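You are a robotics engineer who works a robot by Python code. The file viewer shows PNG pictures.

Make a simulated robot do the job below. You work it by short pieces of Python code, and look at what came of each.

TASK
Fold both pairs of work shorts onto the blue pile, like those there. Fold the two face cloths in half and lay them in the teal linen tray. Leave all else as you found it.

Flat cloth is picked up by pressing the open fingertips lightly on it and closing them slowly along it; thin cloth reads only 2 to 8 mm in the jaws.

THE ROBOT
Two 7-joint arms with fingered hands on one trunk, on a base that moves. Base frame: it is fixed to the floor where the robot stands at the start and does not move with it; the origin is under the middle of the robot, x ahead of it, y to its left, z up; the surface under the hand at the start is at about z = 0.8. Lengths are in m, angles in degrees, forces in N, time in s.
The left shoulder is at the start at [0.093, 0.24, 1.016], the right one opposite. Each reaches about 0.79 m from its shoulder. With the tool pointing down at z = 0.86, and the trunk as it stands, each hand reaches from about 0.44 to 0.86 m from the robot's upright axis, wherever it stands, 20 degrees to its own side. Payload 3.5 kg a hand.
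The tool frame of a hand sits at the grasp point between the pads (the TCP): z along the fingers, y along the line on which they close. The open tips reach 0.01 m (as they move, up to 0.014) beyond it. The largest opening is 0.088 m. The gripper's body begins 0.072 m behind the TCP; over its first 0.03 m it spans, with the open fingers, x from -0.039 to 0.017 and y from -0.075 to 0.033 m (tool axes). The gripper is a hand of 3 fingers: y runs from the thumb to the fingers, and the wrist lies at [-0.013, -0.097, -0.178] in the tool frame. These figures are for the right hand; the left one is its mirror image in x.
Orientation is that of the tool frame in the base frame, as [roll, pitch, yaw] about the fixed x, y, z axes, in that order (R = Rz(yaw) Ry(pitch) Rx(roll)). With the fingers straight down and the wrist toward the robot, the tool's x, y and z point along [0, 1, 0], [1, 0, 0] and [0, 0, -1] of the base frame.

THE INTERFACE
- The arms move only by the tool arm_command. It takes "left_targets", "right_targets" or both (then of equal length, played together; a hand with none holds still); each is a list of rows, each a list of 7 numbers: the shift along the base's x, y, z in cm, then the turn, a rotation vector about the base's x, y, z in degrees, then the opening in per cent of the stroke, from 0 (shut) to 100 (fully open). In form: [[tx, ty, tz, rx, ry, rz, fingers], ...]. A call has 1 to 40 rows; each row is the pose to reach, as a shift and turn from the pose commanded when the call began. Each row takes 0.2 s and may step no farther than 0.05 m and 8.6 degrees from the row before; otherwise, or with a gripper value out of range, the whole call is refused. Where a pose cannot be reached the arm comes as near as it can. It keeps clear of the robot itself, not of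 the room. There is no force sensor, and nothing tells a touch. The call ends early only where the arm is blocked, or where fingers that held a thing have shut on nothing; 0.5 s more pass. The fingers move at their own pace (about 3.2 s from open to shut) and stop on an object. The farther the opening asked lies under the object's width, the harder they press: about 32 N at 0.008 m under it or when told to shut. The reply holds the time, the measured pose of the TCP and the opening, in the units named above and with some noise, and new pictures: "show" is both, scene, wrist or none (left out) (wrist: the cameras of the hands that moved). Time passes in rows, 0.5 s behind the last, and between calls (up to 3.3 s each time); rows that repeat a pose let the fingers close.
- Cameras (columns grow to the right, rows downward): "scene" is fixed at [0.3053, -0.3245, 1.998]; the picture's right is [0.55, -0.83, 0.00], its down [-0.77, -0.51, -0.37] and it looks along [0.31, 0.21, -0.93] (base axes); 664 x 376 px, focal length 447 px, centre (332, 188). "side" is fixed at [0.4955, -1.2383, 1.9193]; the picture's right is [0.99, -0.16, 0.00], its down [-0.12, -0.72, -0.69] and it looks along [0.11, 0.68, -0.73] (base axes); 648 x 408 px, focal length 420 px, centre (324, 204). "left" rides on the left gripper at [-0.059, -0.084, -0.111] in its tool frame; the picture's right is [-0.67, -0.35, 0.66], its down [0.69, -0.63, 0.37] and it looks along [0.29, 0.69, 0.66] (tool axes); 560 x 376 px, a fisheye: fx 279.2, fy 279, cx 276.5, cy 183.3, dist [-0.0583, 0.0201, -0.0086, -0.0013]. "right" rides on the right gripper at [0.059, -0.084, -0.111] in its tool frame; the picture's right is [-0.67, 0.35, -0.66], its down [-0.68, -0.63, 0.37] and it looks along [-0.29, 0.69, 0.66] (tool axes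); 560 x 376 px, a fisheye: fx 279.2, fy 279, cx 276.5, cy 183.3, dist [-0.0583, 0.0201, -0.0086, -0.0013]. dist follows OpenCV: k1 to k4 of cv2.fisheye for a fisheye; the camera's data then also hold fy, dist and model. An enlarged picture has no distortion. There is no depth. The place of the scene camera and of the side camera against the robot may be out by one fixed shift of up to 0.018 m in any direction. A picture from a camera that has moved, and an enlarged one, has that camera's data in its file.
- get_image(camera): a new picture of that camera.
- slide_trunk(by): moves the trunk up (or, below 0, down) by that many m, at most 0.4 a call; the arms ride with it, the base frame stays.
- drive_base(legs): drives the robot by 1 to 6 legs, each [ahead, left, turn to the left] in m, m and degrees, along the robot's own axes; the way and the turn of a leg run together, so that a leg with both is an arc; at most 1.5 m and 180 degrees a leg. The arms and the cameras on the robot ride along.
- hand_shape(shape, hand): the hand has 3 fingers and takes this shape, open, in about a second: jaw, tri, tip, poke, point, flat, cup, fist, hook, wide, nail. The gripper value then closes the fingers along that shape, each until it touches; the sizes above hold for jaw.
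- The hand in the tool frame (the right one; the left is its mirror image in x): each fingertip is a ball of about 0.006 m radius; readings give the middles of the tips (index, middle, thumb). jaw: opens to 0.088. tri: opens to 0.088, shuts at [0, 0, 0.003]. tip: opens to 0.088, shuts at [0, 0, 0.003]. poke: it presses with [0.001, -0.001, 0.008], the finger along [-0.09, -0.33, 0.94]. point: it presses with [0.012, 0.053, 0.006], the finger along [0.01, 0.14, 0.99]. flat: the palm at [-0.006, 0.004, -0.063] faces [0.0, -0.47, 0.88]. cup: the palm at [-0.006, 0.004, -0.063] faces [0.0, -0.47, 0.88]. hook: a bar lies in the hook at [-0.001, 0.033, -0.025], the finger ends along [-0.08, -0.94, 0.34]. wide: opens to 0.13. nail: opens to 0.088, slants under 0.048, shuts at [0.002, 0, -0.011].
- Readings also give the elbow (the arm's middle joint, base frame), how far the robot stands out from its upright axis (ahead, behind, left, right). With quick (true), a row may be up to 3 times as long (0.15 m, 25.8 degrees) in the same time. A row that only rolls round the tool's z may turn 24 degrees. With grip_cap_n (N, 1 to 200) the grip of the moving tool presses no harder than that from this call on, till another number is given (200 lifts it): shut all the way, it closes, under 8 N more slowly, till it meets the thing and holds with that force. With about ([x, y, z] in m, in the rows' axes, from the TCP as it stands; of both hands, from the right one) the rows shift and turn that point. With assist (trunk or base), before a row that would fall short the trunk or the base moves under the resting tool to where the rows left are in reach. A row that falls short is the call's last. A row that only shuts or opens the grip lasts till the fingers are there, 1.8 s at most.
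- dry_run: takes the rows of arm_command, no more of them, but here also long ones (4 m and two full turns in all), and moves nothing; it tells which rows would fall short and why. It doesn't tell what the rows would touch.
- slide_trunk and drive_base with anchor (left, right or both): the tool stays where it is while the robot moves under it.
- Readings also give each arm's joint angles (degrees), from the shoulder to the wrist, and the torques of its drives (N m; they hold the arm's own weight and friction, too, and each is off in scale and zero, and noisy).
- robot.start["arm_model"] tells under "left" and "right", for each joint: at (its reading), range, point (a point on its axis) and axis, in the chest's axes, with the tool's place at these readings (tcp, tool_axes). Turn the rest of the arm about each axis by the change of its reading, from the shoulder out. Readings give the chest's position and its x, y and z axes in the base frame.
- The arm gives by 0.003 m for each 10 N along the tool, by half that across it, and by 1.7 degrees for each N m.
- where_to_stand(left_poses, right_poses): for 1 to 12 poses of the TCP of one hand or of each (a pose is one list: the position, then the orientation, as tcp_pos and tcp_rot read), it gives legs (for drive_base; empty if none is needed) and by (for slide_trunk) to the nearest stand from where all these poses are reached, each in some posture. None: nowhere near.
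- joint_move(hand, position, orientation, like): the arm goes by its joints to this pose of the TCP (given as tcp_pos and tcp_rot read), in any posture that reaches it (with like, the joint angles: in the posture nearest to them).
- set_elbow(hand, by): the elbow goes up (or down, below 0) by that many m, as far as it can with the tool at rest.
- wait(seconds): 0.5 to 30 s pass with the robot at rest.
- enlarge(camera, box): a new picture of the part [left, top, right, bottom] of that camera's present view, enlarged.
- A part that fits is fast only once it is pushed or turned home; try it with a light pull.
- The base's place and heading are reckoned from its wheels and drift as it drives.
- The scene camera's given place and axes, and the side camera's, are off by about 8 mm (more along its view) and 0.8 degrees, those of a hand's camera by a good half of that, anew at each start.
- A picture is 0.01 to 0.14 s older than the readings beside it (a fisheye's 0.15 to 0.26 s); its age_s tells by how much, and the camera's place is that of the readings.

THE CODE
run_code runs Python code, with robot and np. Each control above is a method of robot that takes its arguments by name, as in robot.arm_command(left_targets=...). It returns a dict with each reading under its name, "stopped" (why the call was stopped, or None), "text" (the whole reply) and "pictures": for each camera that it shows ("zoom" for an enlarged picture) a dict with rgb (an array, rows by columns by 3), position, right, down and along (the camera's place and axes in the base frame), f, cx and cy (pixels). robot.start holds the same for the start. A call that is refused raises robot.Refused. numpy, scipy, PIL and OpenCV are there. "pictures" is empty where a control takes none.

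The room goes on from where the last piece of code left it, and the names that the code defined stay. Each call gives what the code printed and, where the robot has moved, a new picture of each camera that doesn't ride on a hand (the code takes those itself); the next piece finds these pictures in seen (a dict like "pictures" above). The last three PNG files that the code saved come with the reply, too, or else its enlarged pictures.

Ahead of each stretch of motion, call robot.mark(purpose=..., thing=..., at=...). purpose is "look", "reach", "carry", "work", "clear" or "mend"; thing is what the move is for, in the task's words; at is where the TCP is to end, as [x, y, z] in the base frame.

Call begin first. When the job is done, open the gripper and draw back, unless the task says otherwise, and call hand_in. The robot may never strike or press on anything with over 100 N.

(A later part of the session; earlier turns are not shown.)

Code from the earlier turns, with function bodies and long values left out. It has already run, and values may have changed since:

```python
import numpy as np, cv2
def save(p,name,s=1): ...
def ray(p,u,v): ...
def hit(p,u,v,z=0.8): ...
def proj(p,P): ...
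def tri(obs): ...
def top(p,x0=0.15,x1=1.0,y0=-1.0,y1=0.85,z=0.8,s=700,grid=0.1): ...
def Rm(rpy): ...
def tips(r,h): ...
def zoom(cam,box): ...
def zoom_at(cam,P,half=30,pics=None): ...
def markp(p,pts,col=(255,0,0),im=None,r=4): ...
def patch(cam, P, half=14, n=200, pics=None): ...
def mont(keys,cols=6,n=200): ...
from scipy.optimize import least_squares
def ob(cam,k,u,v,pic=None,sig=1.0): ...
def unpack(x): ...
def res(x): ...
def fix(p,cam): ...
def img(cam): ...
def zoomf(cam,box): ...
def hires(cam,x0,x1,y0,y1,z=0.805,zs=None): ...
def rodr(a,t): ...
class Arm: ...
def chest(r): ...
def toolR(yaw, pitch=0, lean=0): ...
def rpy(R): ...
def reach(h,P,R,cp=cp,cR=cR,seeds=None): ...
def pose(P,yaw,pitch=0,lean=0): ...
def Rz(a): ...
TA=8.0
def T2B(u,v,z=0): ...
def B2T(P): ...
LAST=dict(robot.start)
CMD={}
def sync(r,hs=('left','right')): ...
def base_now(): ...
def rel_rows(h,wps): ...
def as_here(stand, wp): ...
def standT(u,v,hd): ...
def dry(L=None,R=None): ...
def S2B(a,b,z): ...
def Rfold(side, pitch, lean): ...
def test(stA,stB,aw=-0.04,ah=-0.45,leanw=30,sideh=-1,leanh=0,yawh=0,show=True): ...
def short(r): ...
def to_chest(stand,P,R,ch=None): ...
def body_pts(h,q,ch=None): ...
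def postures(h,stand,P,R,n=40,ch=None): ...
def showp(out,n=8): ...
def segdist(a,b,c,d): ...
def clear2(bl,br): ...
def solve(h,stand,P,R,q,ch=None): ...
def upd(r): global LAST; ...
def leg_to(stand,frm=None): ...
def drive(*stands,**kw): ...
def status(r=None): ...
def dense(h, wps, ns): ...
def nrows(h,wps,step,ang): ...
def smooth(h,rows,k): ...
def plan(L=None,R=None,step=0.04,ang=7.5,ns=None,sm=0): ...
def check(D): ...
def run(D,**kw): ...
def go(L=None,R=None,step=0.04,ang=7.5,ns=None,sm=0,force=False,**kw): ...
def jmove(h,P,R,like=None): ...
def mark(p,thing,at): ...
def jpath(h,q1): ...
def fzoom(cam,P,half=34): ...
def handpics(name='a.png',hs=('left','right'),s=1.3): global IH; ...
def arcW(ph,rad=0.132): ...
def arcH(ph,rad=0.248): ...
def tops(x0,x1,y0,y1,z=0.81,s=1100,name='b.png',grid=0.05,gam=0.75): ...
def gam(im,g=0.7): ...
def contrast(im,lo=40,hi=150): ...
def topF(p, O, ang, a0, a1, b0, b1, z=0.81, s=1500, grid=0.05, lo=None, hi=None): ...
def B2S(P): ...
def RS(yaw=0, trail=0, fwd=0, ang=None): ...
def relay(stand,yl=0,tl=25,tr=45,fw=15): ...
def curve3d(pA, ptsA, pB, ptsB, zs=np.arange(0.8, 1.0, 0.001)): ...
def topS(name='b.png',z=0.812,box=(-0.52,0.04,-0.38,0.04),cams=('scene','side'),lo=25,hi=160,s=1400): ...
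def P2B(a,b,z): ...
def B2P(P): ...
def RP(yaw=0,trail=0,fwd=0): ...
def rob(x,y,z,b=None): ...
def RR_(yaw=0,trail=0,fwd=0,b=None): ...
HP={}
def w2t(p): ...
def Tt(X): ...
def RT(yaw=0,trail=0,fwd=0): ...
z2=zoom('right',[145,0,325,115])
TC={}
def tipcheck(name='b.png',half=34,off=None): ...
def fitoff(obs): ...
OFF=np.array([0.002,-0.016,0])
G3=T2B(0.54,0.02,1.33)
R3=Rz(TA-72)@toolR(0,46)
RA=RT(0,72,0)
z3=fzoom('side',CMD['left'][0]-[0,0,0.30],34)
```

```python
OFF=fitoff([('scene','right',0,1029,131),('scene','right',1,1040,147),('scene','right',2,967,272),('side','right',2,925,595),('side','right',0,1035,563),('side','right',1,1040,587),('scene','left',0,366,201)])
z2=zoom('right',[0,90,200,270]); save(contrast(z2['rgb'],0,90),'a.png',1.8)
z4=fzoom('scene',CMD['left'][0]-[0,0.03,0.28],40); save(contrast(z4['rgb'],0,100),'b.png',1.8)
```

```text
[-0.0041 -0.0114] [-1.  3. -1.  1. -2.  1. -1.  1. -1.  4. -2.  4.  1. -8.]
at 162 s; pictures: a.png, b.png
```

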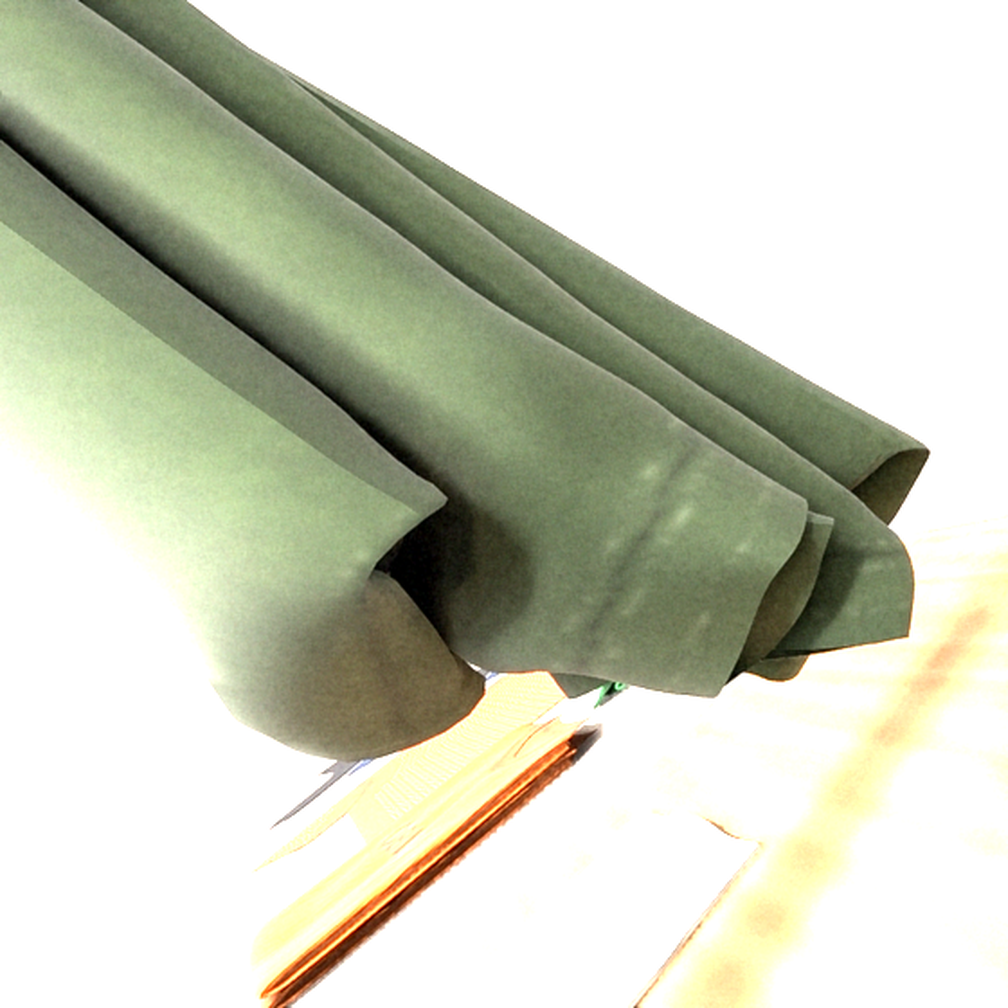

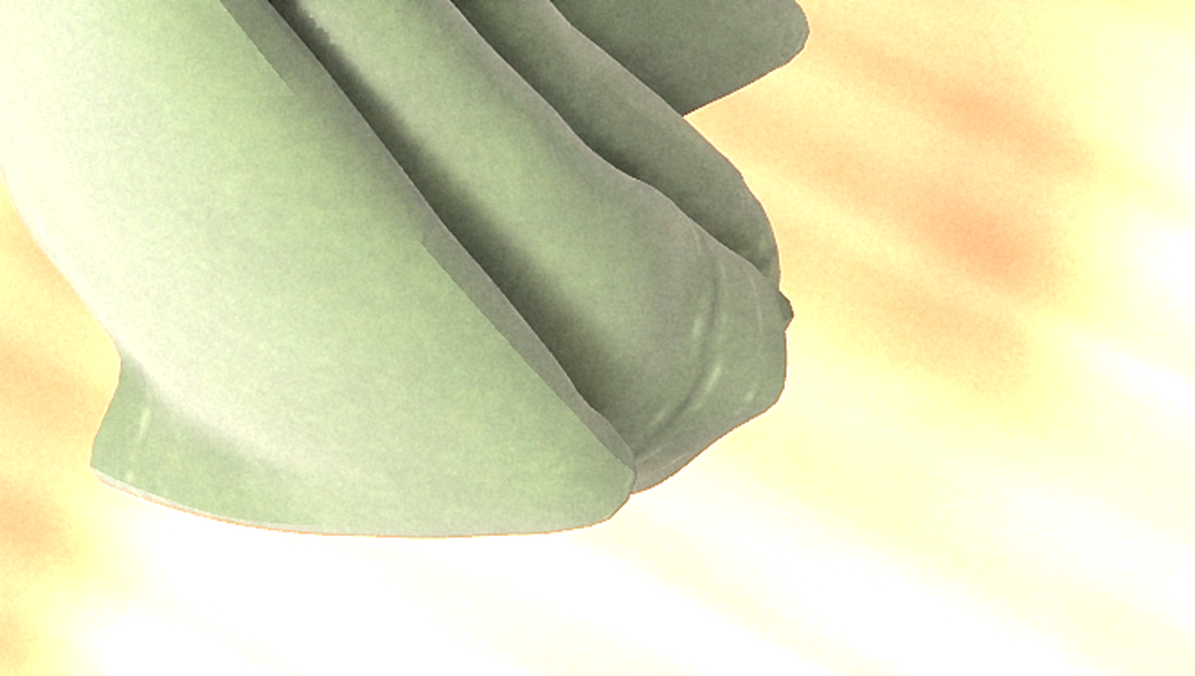

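```python
for nm,a,b_,c_ in (('A',(908,635),(730,542),None),('A up',(905,555),(813,420),None),('A waist',(790,653),(640,467),None),('B1',(720,695),(540,478),None),('B1 seam',(560,672),(475,388),None),('B1 fold',(805,503),(722,372),(785,325)),('B1 mid',(775,578),(655,446),None),('far fold',(928,452),(944,318),(808,35)),('near fold',(446,500),(488,295),(635,475))):
    o=[(z2,a[0]/1.8,a[1]/1.8),(w2t(z3),b_[0]/1.8,b_[1]/1.8)]+([(w2t(z4),c_[0]/1.8,c_[1]/1.8)] if c_ else [])
    X,e=tri(o); HP[nm]=X; print(nm,Tt(X),np.round(e,4),'from pinch %.3f'%np.linalg.norm(X-CMD['left'][0]))
print(Tt(CMD['left'][0]),Tt(z2['position']))
```

```text
A [ 0.575 -0.018  0.969] [0.0004 0.0004] from pinch 0.365
A up [0.616 0.011 0.99 ] [0.0031 0.0031] from pinch 0.348
A waist [0.544 0.001 0.996] [0.0046 0.0046] from pinch 0.335
B1 [ 0.508 -0.023  1.012] [0.0022 0.0022] from pinch 0.322
B1 seam [ 0.487 -0.028  1.055] [0.004 0.004] from pinch 0.284
B1 fold [ 0.561 -0.064  1.06 ] [0.004  0.0103 0.0078] from pinch 0.283
B1 mid [ 0.542 -0.051  1.038] [0.0029 0.0029] from pinch 0.300
far fold [ 0.65  -0.018  1.035] [0.0051 0.0105 0.0071] from pinch 0.318
near fold [ 0.49  -0.069  1.111] [0.0024 0.0041 0.005 ] from pinch 0.241
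[0.54 0.02 1.33] [ 0.446 -0.305  1.101]
at 162 s; pictures: none, as the robot has not moved
```

```python
RA=RT(72,80,0); GA=T2B(0.578,-0.003,0.982)
print(RA[:,1],RA[:,2])
D=plan(R=[(GA-0.045*RA[:,2],RA,58)],step=0.025,ang=7); print(check(D))
q,e=solve('right',base_now(),GA,RA,np.radians(LAST['right_joint angles'])); print(np.degrees(q),body_pts('right',q))
```

```text
[0.283  0.2065 0.9366] [-0.1371  0.9752 -0.1736]
OK
[ 66.4271   6.842   -4.4093  67.9616 134.1179 -59.7812 -44.1155] [[ 0.1216 -0.2395  1.0176]
 [ 0.3593 -0.2133  0.8322]
 [ 0.6166 -0.1191  0.9183]
 [ 0.627  -0.0704  0.9417]
 [ 0.6351  0.0727  0.982 ]]
at 162 s; pictures: scene, side
```

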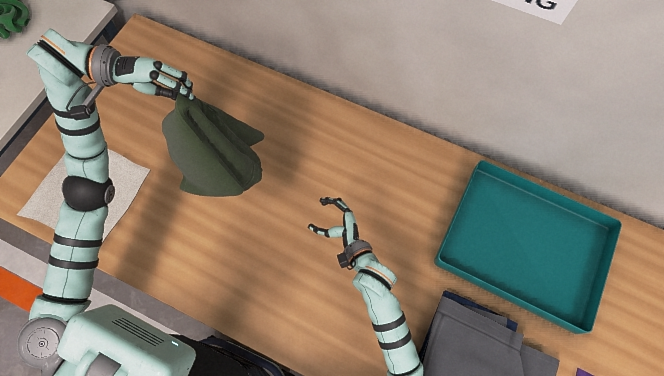

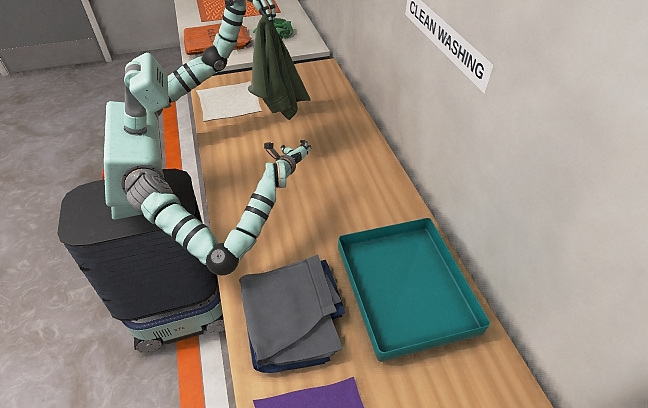

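```python
RA=RT(70,68,0)
showp(postures('right',base_now(),GA,RA,n=30),14)
print(LAST['right_joint angles'],LAST['right_elbow'])
```

```text
[ 94.  43. -74.  74.  23.  38.  64.] margin 66 elbow [ 0.41 -0.33  0.99] wrist [ 0.61 -0.13  0.96]
   [ 93.  43. -72.  74.  20.  37.  67.] margin 66 elbow [ 0.41 -0.33  0.99] wrist [ 0.61 -0.13  0.96]
   [ 92.  42. -70.  74.  17.  37.  69.] margin 65 elbow [ 0.41 -0.33  0.98] wrist [ 0.61 -0.13  0.96]
   [ 88.  41. -64.  74.   7.  35.  76.] margin 64 elbow [ 0.41 -0.33  0.97] wrist [ 0.61 -0.13  0.96]
   [100.  44. -86.  74.  37.  43.  54.] margin 61 elbow [ 0.41 -0.33  1.02] wrist [ 0.61 -0.13  0.96]
   [101.  44. -86.  74.  38.  44.  53.] margin 61 elbow [ 0.42 -0.33  1.02] wrist [ 0.61 -0.13  0.96]
   [ 75.  29. -35.  73. -47.  39. 109.] margin 52 elbow [ 0.39 -0.3   0.9 ] wrist [ 0.61 -0.13  0.96]
   [ 73.  26. -30.  73. -57.  42. 113.] margin 49 elbow [ 0.39 -0.29  0.88] wrist [ 0.61 -0.13  0.96]
   [ 73.  25. -28.  73. -60.  43. 114.] margin 48 elbow [ 0.39 -0.29  0.88] wrist [ 0.61 -0.13  0.96]
   [ 109.   44. -101.   74. -102.  -52. -108.] margin 46 elbow [ 0.42 -0.31  1.06] wrist [ 0.61 -0.13  0.96]
   [ 71.  21. -21.  73. -72.  48. 118.] margin 44 elbow [ 0.38 -0.27  0.87] wrist [ 0.61 -0.13  0.96]
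   [ 69.  14. -11.  73. -87.  57. 120.] margin 37 elbow [ 0.37 -0.24  0.85] wrist [ 0.61 -0.13  0.96]
   [ 69.  14. -11.  73. 123. -57. -30.] margin 37 elbow [ 0.37 -0.24  0.85] wrist [ 0.61 -0.13  0.96]
   [ 69.  13. -10.  73. 123. -57. -30.] margin 36 elbow [ 0.37 -0.24  0.85] wrist [ 0.61 -0.13  0.96]
[55.2, 67.1, -16.1, 111.6, 102.3, -46.1, 82.3] [0.302, -0.522, 0.942]
at 162 s; pictures: none, as the robot has not moved
```

```python
def branch(h,P,R,b=None,n=30,sg=-1):
    o=[x for x in postures(h,base_now() if b is None else b,P,R,n=n) if np.sign(x[0][5])==sg and x[0][0]>0 and x[0][4]>0]
    o.sort(key=lambda x:x[2][1][2]); return o
for yw,tr in((0,72),(25,72),(40,72),(40,55),(55,50),(70,40)):
    o=branch('right',GA,RT(yw,tr,0)); print(yw,tr,[(round(x[2][1][2],2),round(np.degrees(x[0][4])),round(np.degrees(x[0][5])),round(np.degrees(x[0][6]))) for x in o][::2])
```

```text
0 72 [(np.float64(0.83), 60, -77, 87), (np.float64(0.88), 63, -57, 101), (np.float64(0.89), 63, -55, 102), (np.float64(0.93), 62, -44, 110), (np.float64(1.08), 25, -18, 165), (np.float64(1.08), 24, -18, 167), (np.float64(1.11), 4, -17, -167)]
25 72 [(np.float64(0.81), 70, -63, 45), (np.float64(0.82), 65, -80, 36), (np.float64(0.82), 65, -80, 36), (np.float64(0.83), 64, -82, 35), (np.float64(0.96), 38, -11, 104)]
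40 72 [(np.float64(0.82), 85, -53, 19), (np.float64(0.88), 99, -20, 18), (np.float64(0.94), 146, -5, -24)]
40 55 [(np.float64(0.84), 76, -75, 31), (np.float64(1.06), 151, -2, -14), (np.float64(1.06), 158, -1, -21)]
55 50 [(np.float64(0.86), 80, -91, 11), (np.float64(0.86), 90, -70, 13), (np.float64(1.01), 137, -20, -15)]
70 40 [(np.float64(0.89), 88, -101, 0), (np.float64(0.9), 100, -81, -1), (np.float64(0.91), 105, -73, -3), (np.float64(0.92), 109, -68, -5)]
at 162 s; pictures: none, as the robot has not moved
```

```python
RA=RT(0,72,0); GA=T2B(0.579,0.0,0.986)
mark('reach','green work shorts, waist corner',GA)
r=go(R=[(T2B(0.572,-0.06,0.992),RA,68)],step=0.03); status(); handpics()
z5=zoom('right',[110,110,370,370]); save(contrast(z5['rgb'],0,110),'b.png',1.6)
z6=fzoom('side',GA,30); save(markp(w2t(z6),list(tips(LAST,'right'))+[HP['A']],im=contrast(z6['rgb'],0,130)),'c.png',1.6)
print(proj(z5,HP['A'])*1.6)
```

```text
left [0.5316, 0.0973, 1.3303] err [-0.4  2.3  0.3] w 0.0 q [117.7, 37.2, 6.1, 53.7, 120.0, -107.7, 12.4] elb [0.314, 0.254, 1.135]
right [0.5746, 0.0221, 0.9918] err [-0.2  1.9 -0.2] w 0.0614 q [73.2, 43.0, -33.4, 102.0, 71.0, -49.2, 103.3] elb [0.378, -0.395, 0.919]
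chest [0.0205, -0.0771, 1.0237] t 164.0
[513.1593 393.974 ]
at 164 s; pictures: scene, side, a.png, b.png, c.png
```

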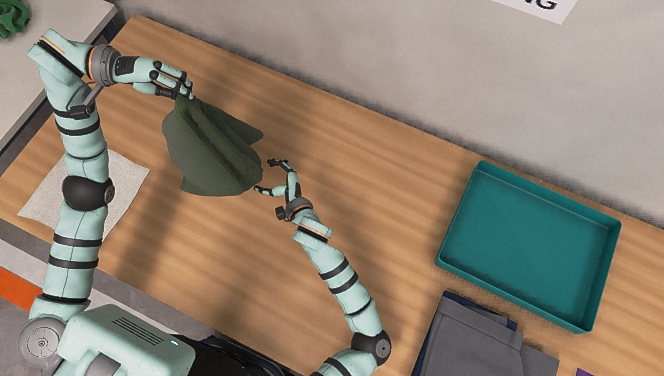

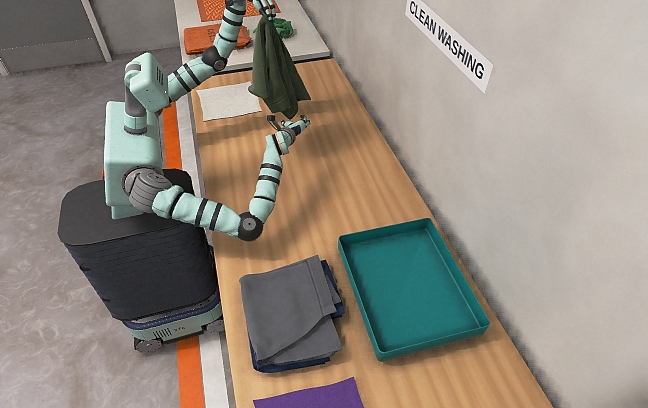

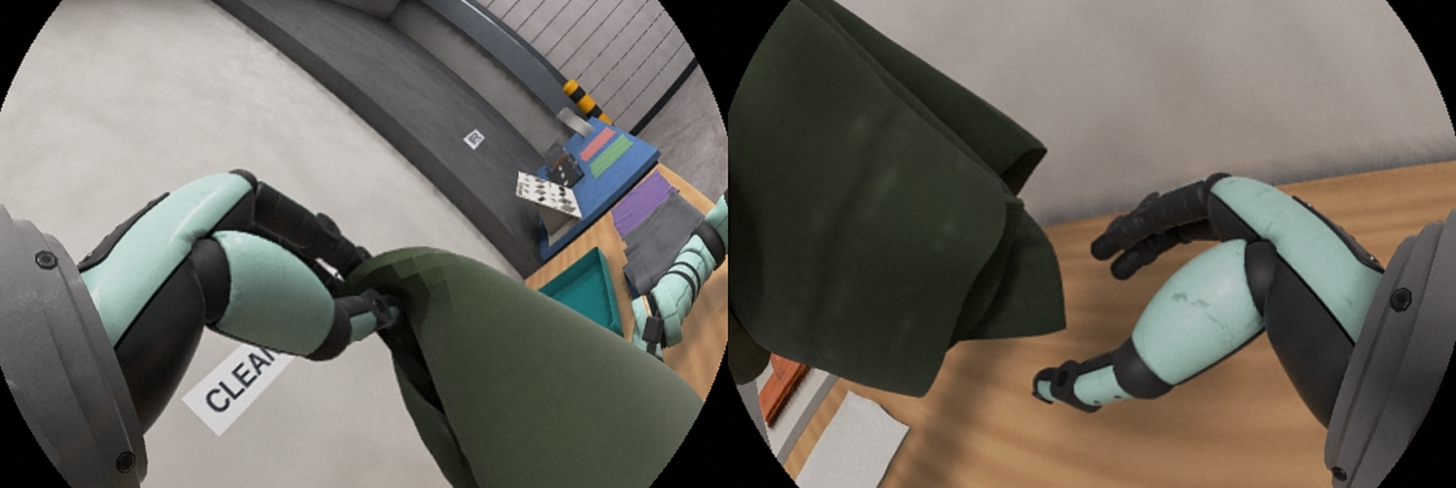

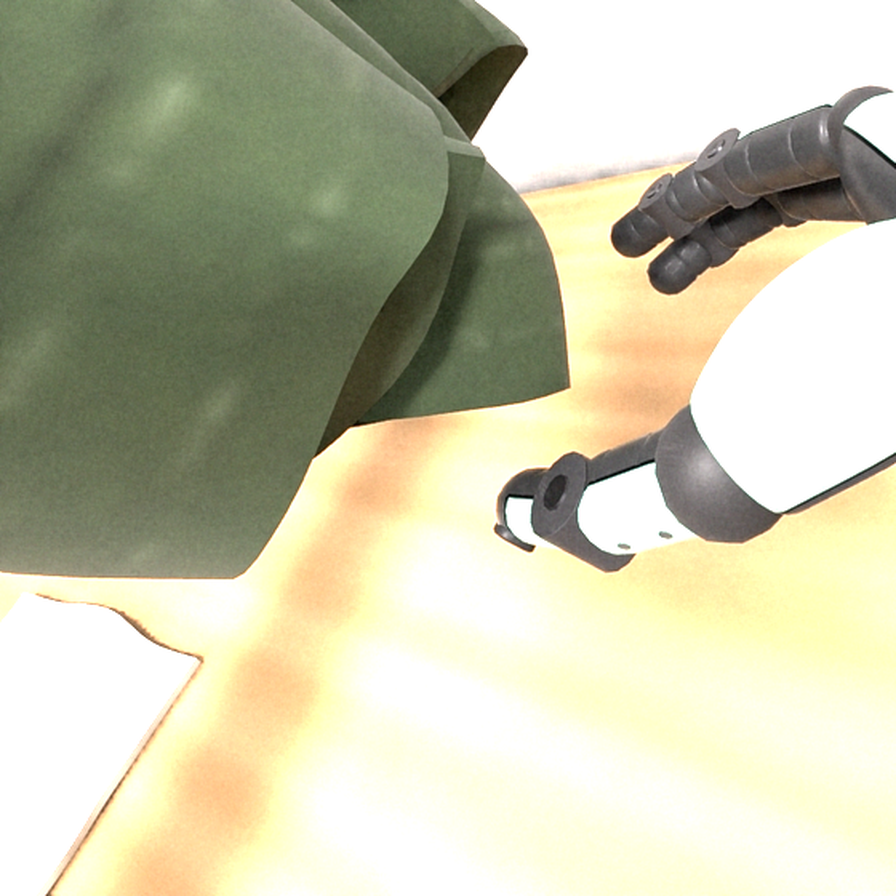

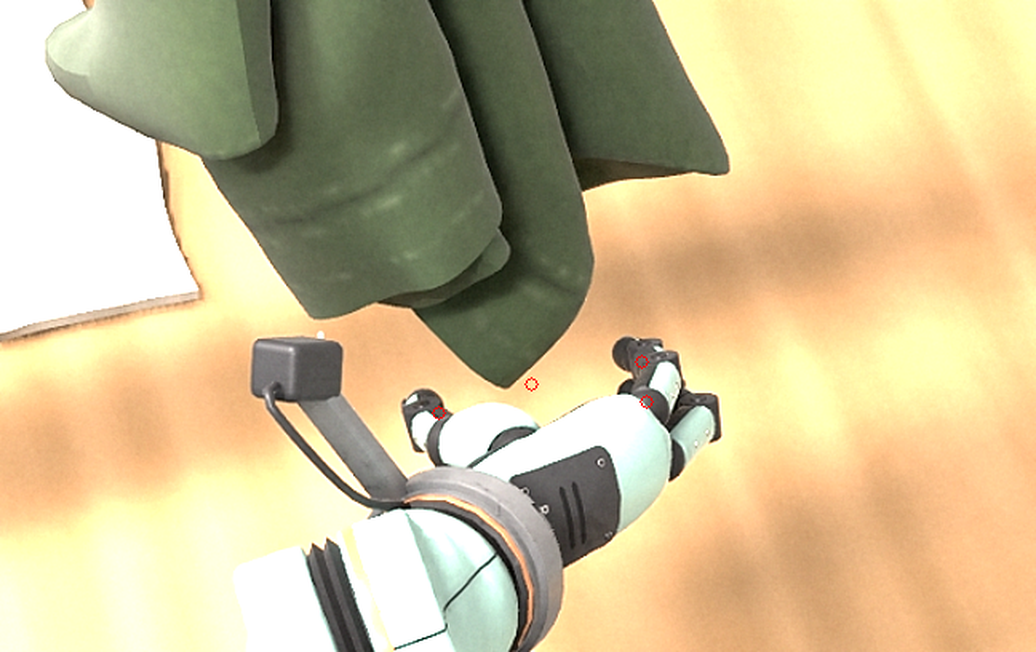

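```python
for nm,a,b_,c_ in (('A',(908,635),(570,387),(510,386)),('B1',(720,695),(240,577),(315,318)),('far fold',(928,452),(527,49),(728,172)),('fold2',(833,520),(484,152),(510,245))):
    X,e=tri([(z2,a[0]/1.8,a[1]/1.8),(z5,b_[0]/1.6,b_[1]/1.6)]); X2,e2=tri([(w2t(z6),c_[0]/1.6,c_[1]/1.6),(z5,b_[0]/1.6,b_[1]/1.6),(z2,a[0]/1.8,a[1]/1.8)])
    print(nm,Tt(X),np.round(e,4),Tt(X2),np.round(e2,4),'tool',RA.T@(X-CMD['right'][0]))
tipcheck('c.png'); print(LAST['robot x, y, heading'])
```

```text
A [ 0.562 -0.053  0.986] [0.0022 0.0022] [ 0.562 -0.051  0.987] [0.0049 0.0028 0.0038] tool [-0.0039 -0.0101  0.0085]
B1 [ 0.504 -0.037  1.017] [0.0009 0.0009] [ 0.504 -0.028  1.014] [0.0034 0.0031 0.0007] tool [ 0.031  -0.0683  0.0146]
far fold [ 0.645 -0.027  1.034] [0.0024 0.0024] [ 0.65  -0.02   1.035] [0.0062 0.0033 0.0048] tool [0.05   0.0735 0.0184]
fold2 [ 0.56  -0.073  1.048] [0.0007 0.0007] [ 0.565 -0.062  1.048] [0.0077 0.0054 0.0032] tool [ 0.0488 -0.0117 -0.03  ]
[-0.0455, -0.0852, 8.2]
at 164 s; pictures: c.png
```

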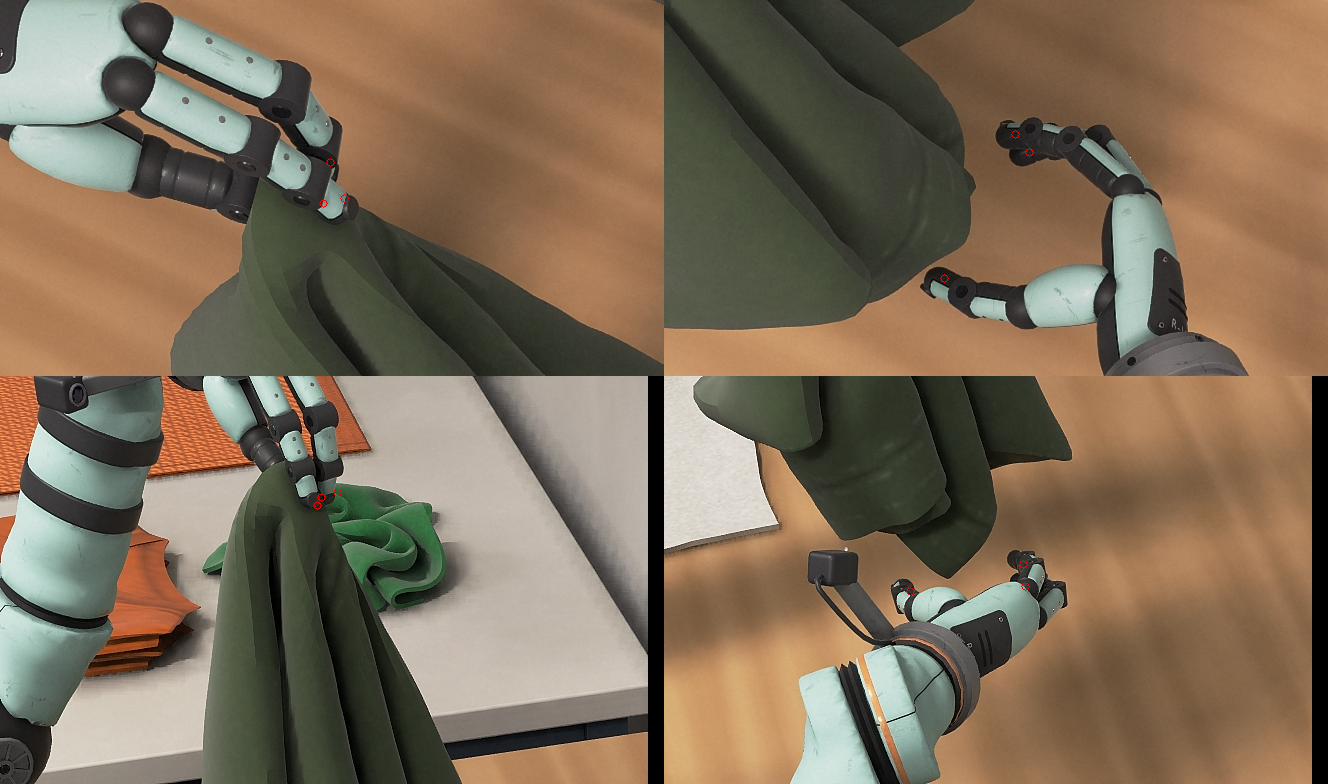

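```python
GA=T2B(0.565,-0.031,0.998)
mark('work','green work shorts, pinch the waist corner',GA)
r=go(R=[(GA,RA,66),(GA,RA,0),(GA,RA,0)],ns=[3,12,1],grip_cap_n=24); status(); print(LAST['right_fingertips']); handpics()
z5=zoom('right',[110,110,370,370]); save(contrast(z5['rgb'],0,110),'b.png',1.6)
z6=fzoom('side',GA,30); save(contrast(z6['rgb'],0,130),'c.png',1.6)
```

```text
left [0.5319, 0.0979, 1.3301] err [-0.1  2.9  0.1] w 0.0 q [117.7, 37.2, 6.1, 53.6, 120.0, -107.7, 12.4] elb [0.314, 0.254, 1.135]
right [0.5637, 0.0502, 0.9983] err [-0.1  2.3  0.3] w 0.0048 q [75.3, 39.0, -34.3, 102.0, 66.5, -51.9, 108.7] elb [0.384, -0.372, 0.918]
chest [0.0206, -0.0767, 1.0237] t 168.9
[[0.0041, 0.0068, 0.0031], [-0.0103, 0.0072, 0.0011], [0.0008, -0.0019, -0.0003]]
at 170 s; pictures: scene, side, a.png, b.png, c.png
```

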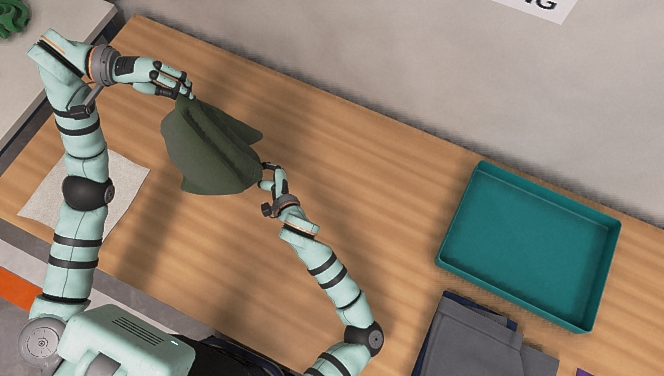

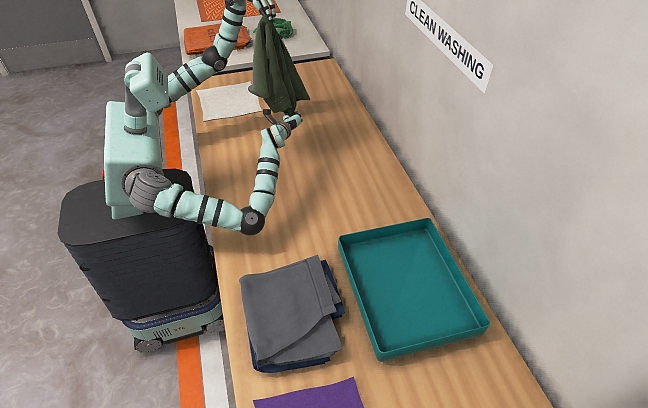

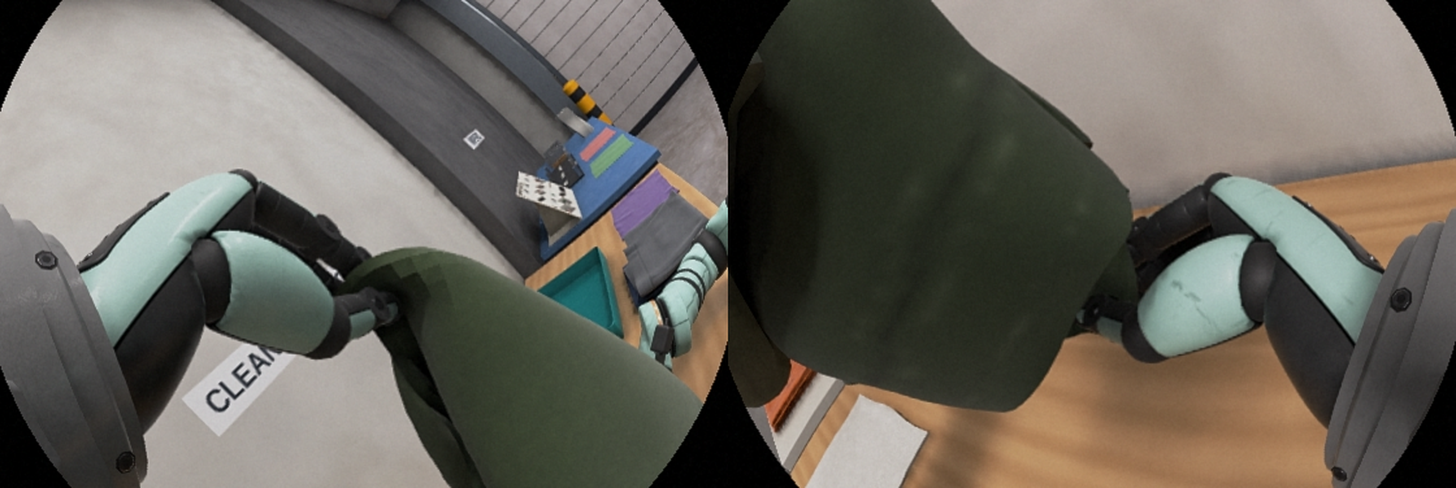

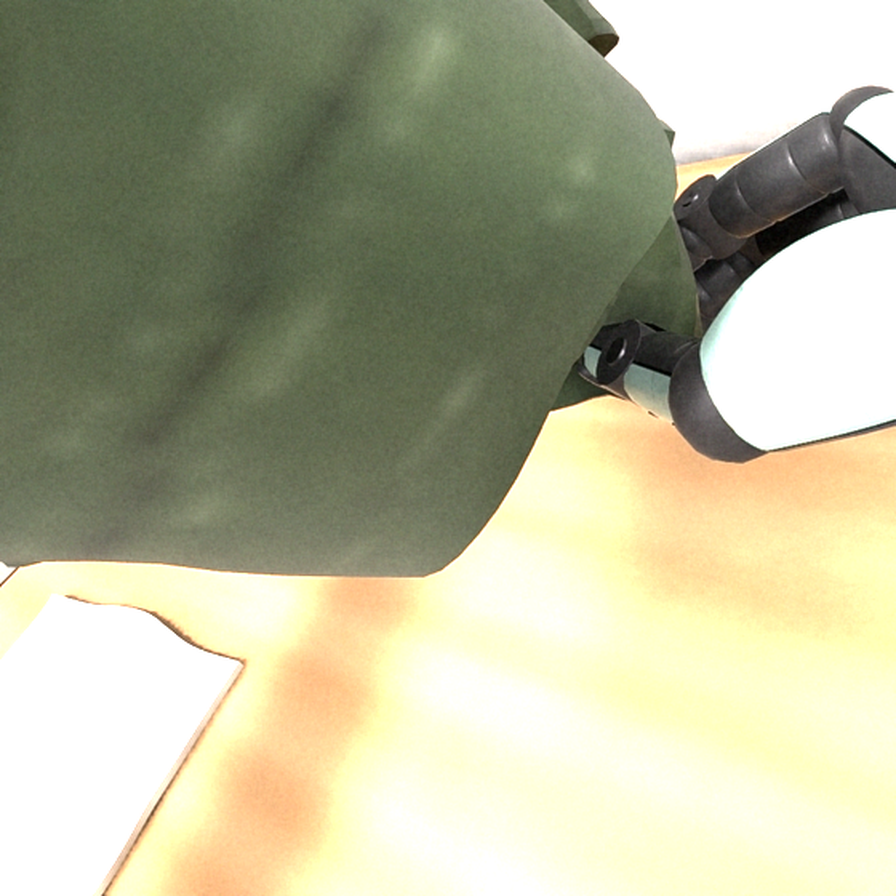

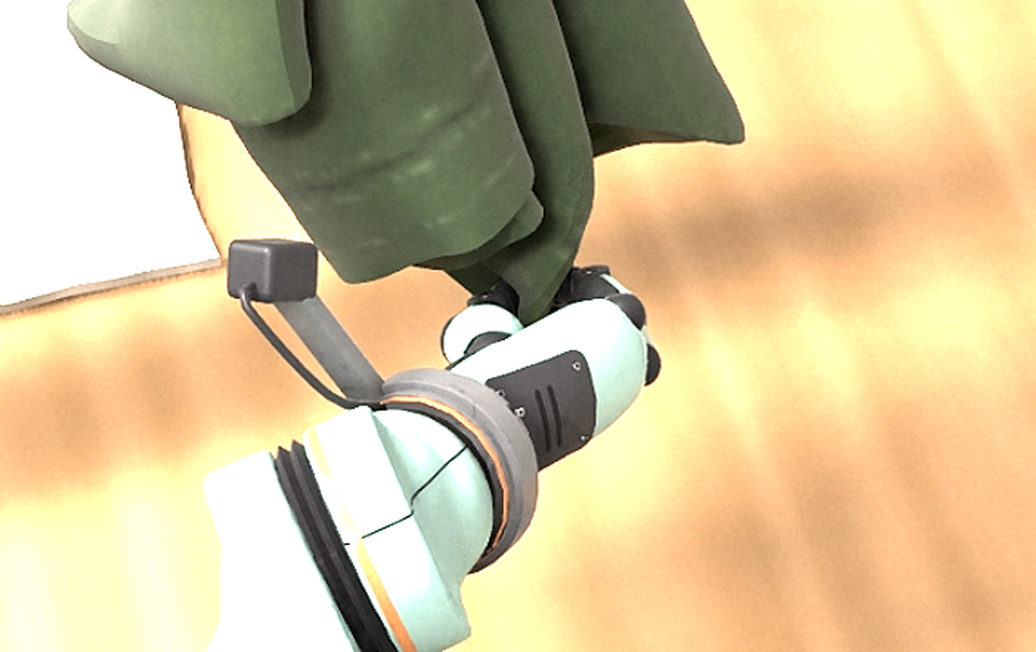

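```python
Rw=[(T2B(0.57,-0.17,1.08),RT(0,70,5),0),(T2B(0.57,-0.22,1.22),RT(0,60,15),0),(T2B(0.57,-0.17,1.37),RT(0,45,28),0)]
Lw=[(T2B(0.54,0.03,1.29),Rz(TA-65)@toolR(0,44),0),(T2B(0.54,0.06,1.2),Rz(TA-55)@toolR(0,40),0),(T2B(0.54,0.0,1.12),Rz(TA-45)@toolR(0,36),0)]
for a,b_ in zip(Lw,Rw): print(round(np.linalg.norm(a[0]-b_[0]),3))
mark('carry','green work shorts, hang from the waist corner',Rw[-1][0])
r=go(L=Lw,R=Rw,ns=[6,6,6],sm=1); status(); handpics()
save(contrast(fzoom('side',T2B(0.55,-0.08,1.08),70)['rgb'],0,130),'b.png',1.8); save(contrast(fzoom('scene',T2B(0.55,-0.08,1.1),70)['rgb'],0,130),'c.png',1.8)
```

```text
0.292
0.282
0.304
left [0.5344, 0.0786, 1.1197] err [-0.3  3.4 -0.3] w 0.0 q [82.2, 36.1, -2.0, 106.8, 90.3, -100.5, 41.8] elb [0.306, 0.297, 0.955]
right [0.5883, -0.0861, 1.37] err [0.2 2.9 0. ] w 0.0048 q [134.1, 50.5, -40.8, 65.7, 93.8, -97.7, 103.8] elb [0.353, -0.348, 1.211]
chest [0.0199, -0.0766, 1.0244] t 174.2
at 175 s; pictures: scene, side, a.png, b.png, c.png
```

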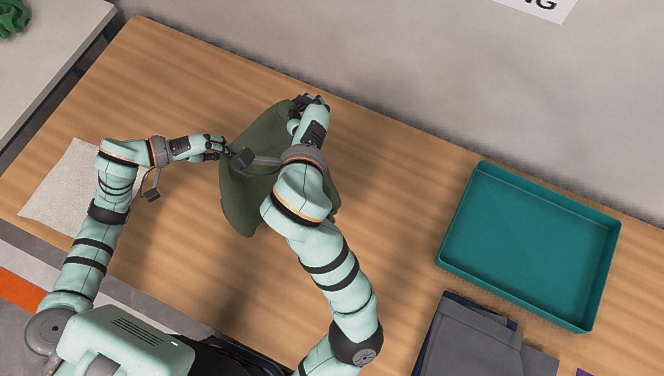

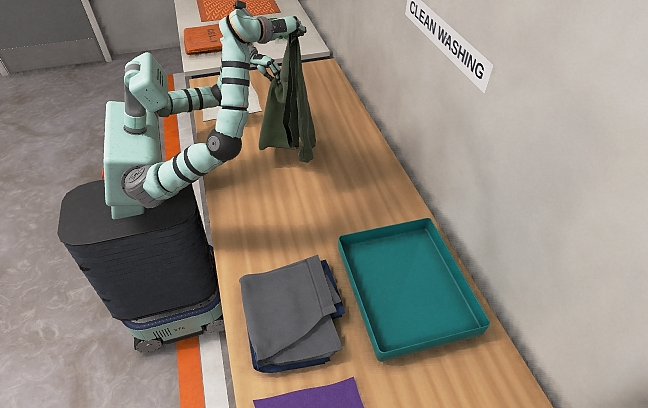

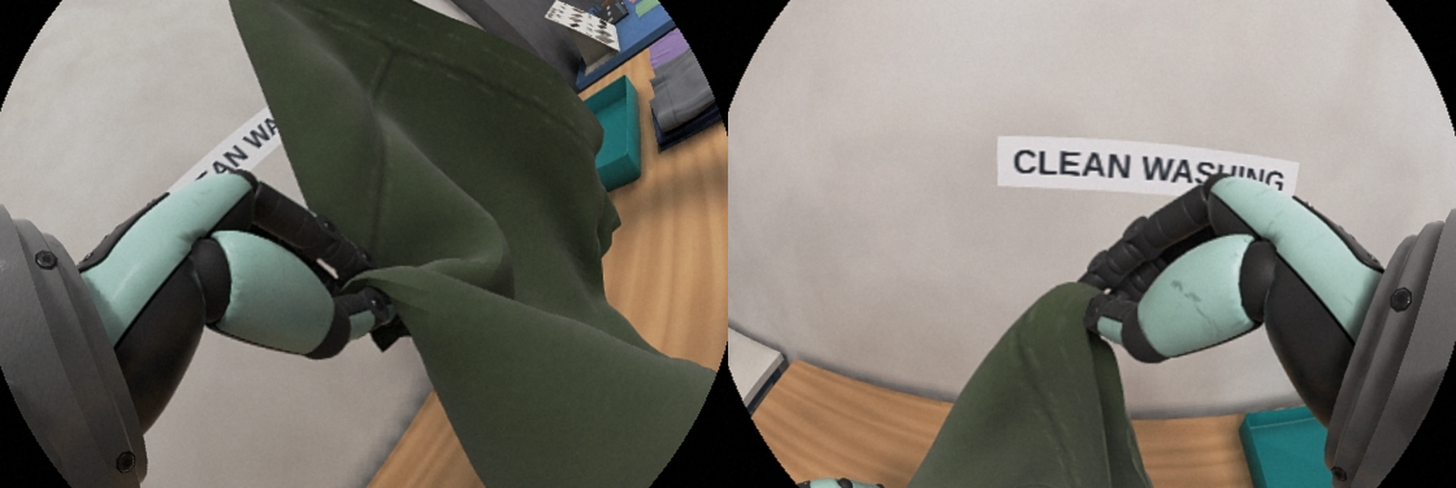

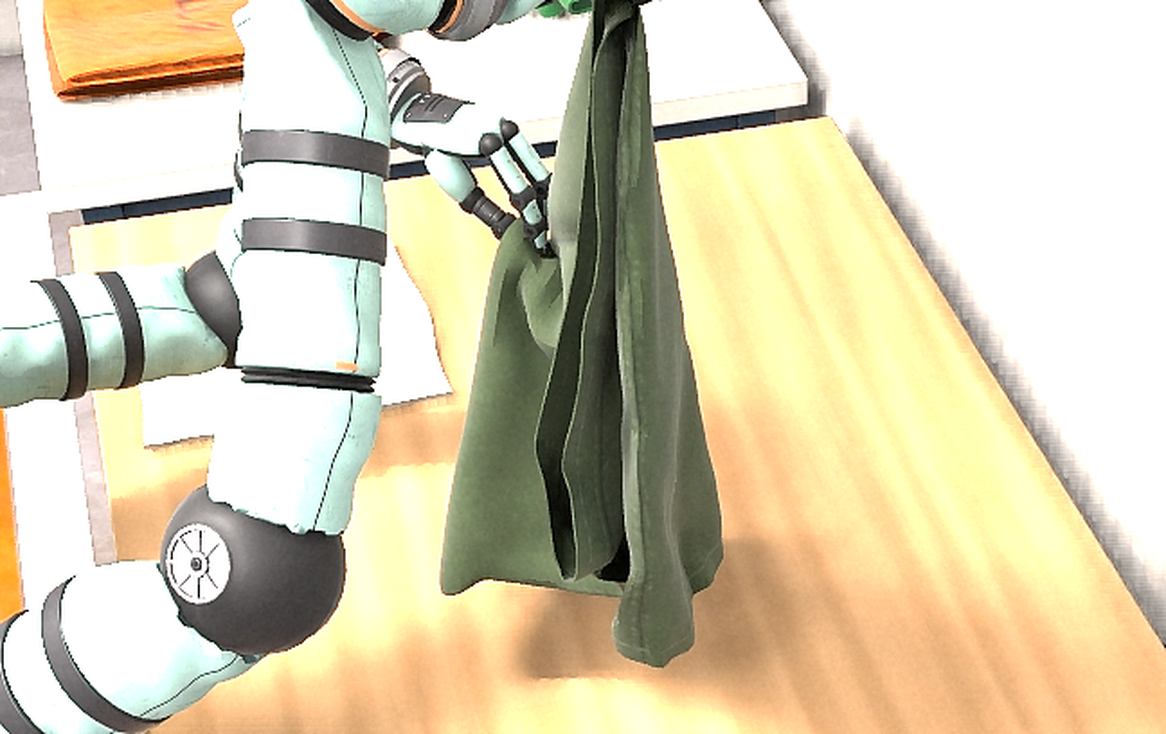

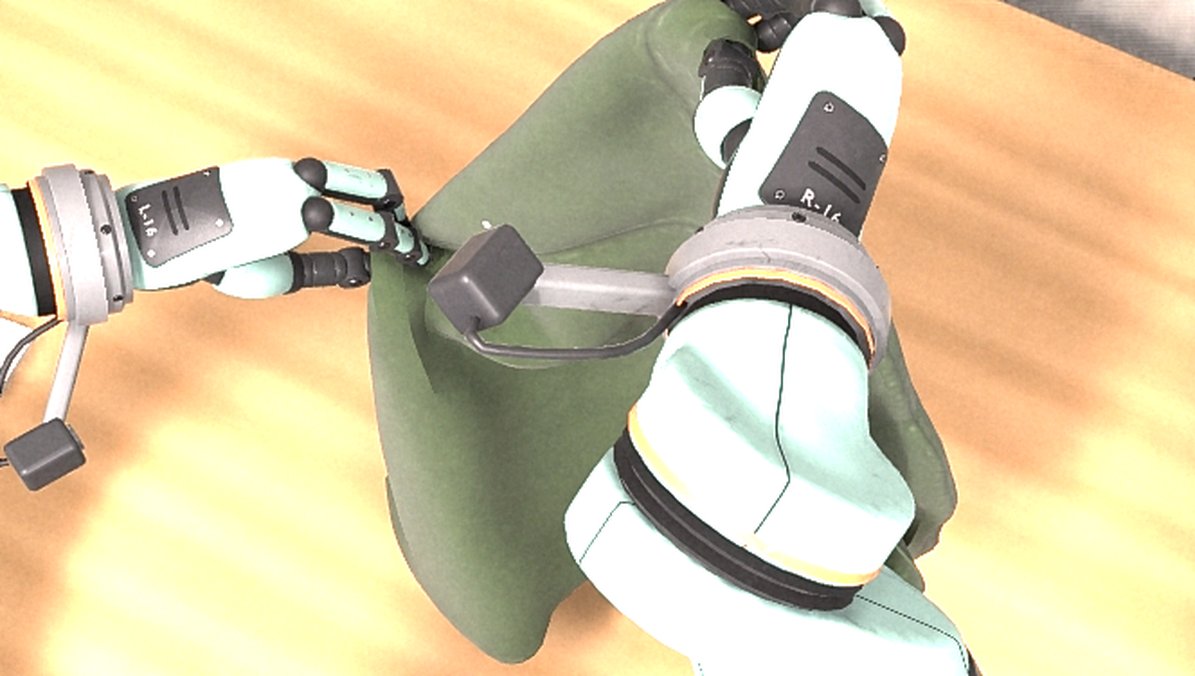

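```python
P0,R0_,_=CMD['left']; PR,RRr,_=CMD['right']
RL=Rz(TA-40)@toolR(0,45)
Lw=[(P0-[0,0,0.02],R0_,85),(P0-[0,0,0.02],R0_,85),(T2B(0.47,0.10,1.09),R0_,85),(T2B(0.42,0.08,1.02),RL,70)]
Rw=[(PR,RRr,0),(PR,RRr,0),(T2B(0.60,-0.14,1.385),Rz(-18)@RRr,0),(T2B(0.62,-0.10,1.40),Rz(-40)@RT(0,30,36),0)]
mark('clear','green work shorts, crotch',Lw[-1][0])
r=go(L=Lw,R=Rw,ns=[5,6,4,5]); status(); handpics()
z3=fzoom('side',T2B(0.6,-0.1,1.05),70); z4=fzoom('scene',T2B(0.6,-0.1,1.0),60)
save(contrast(z3['rgb'],0,130),'b.png',1.8); save(contrast(z4['rgb'],0,130),'c.png',1.8)
```

```text
Traceback (most recent call last):
  File "code84", line 7, in <module>
    r=go(L=Lw,R=Rw,ns=[5,6,4,5]); status(); handpics()
  File "code15", line 59, in go
    if c!='OK' and not force: raise RuntimeError('dry run: '+c)
                              ^^^^^^^^^^^^^^^^^^^^^^^^^^^^^^^^^
RuntimeError: dry run: R:row 18, 19, 20 [the arm is stretched; short by 0.008 m and 4.0 degrees]
at 175 s; pictures: scene, side
```

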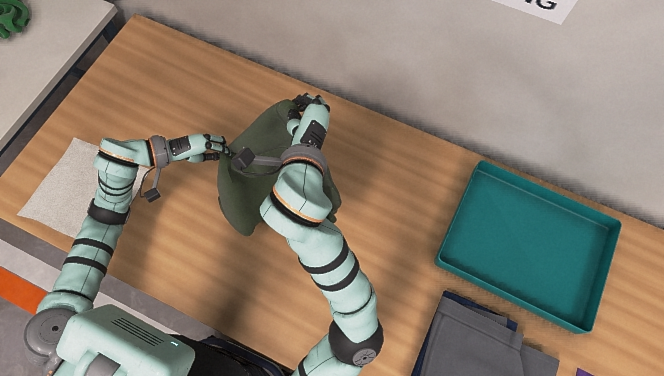

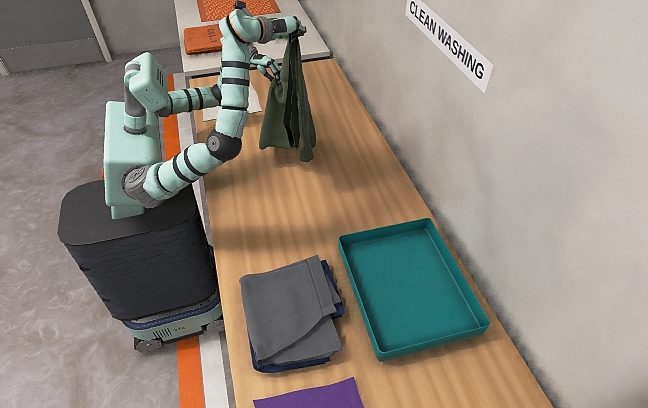

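```python
Rw=[(PR,RRr,0),(PR,RRr,0),(T2B(0.585,-0.15,1.375),Rz(-16)@RRr,0),(T2B(0.60,-0.13,1.38),Rz(-35)@RT(0,35,42),0)]
r=go(L=Lw,R=Rw,ns=[5,6,4,5]); status(); handpics()
z3=fzoom('side',T2B(0.6,-0.1,1.05),70); z4=fzoom('scene',T2B(0.6,-0.1,1.0),60)
save(contrast(z3['rgb'],0,130),'b.png',1.8); save(contrast(z4['rgb'],0,130),'c.png',1.8)
```

```text
STOPPED: stopped in row 20 (left hand): the arm was blocked; the commanded pose is now the measured one
OFF clock: 183.1
left_tcp_pos: [0.4229, 0.1503, 1.0563]
left_tcp_rot: [138.3, -0.5, 56.1]
left_gripper_width: 0.0509
left_shape: jaw
left_fingertips: [[-0.0048, 0.031, 0.0036], [0.0087, 0.0344, 0.0031], [-0.0002, -0.0265, 0.003]]
left_joint angles: [54.1, 41.7, 17.9, 135.2, 97.8, -99.4, 43.5]
left_joint torques: [3.79, 3.14, 1.39, 0.31, -0.04, 0.37, 0.15]
left_elbow: [0.208, 0.359, 0.859]
right_tcp_pos: [0.6053, -0.0565, 1.3798]
right_tcp_rot: [144.6, -38.7, 71.0]
right_gripper_width: 0.0045
right_shape: jaw
right_fingertips: [[0.0062, 0.0074, 0.0024], [-0.0102, 0.0071, 0.001], [0.0012, 0.0006, -0.0002]]
right_joint angles: [146.2, 33.3, -57.7, 49.9, 75.5, -112.7, 125.2]
right_joint torques: [17.53, 2.56, 2.89, -1.18, -1.0, 0.15, 0.05]
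right_elbow: [0.324, -0.248, 1.247]
left joints allow a turn about the tool's z of: [100.0, -80.0]
right joints allow a turn about the tool's z of: [20.0, -120.0]
trunk travel left (down, up): [-0.114, 0.341]
robot x, y, heading: [-0.0457, -0.0853, 8.2]
stands out: [0.67, 0.26, 0.48, 0.3]
chest position: [0.0162, -0.0806, 1.0248]
chest axes: [[0.9436, 0.1353, -0.3021], [-0.1409, 0.99, 0.003], [0.2995, 0.0397, 0.9533]]
stopped in row 20 (left hand): the arm was blocked; the commanded pose is now the measured one
left [0.4229, 0.1503, 1.0563] err [0. 0. 0.] w 0.0509 q [54.1, 41.7, 17.9, 135.2, 97.8, -99.4, 43.5] elb [0.208, 0.359, 0.859]
right [0.6053, -0.0565, 1.3798] err [0. 0. 0.] w 0.0045 q [146.2, 33.3, -57.7, 49.9, 75.5, -112.7, 125.2] elb [0.324, -0.248, 1.247]
chest [0.0162, -0.0806, 1.0248] t 183.1
at 184 s; pictures: scene, side, a.png, b.png, c.png
```

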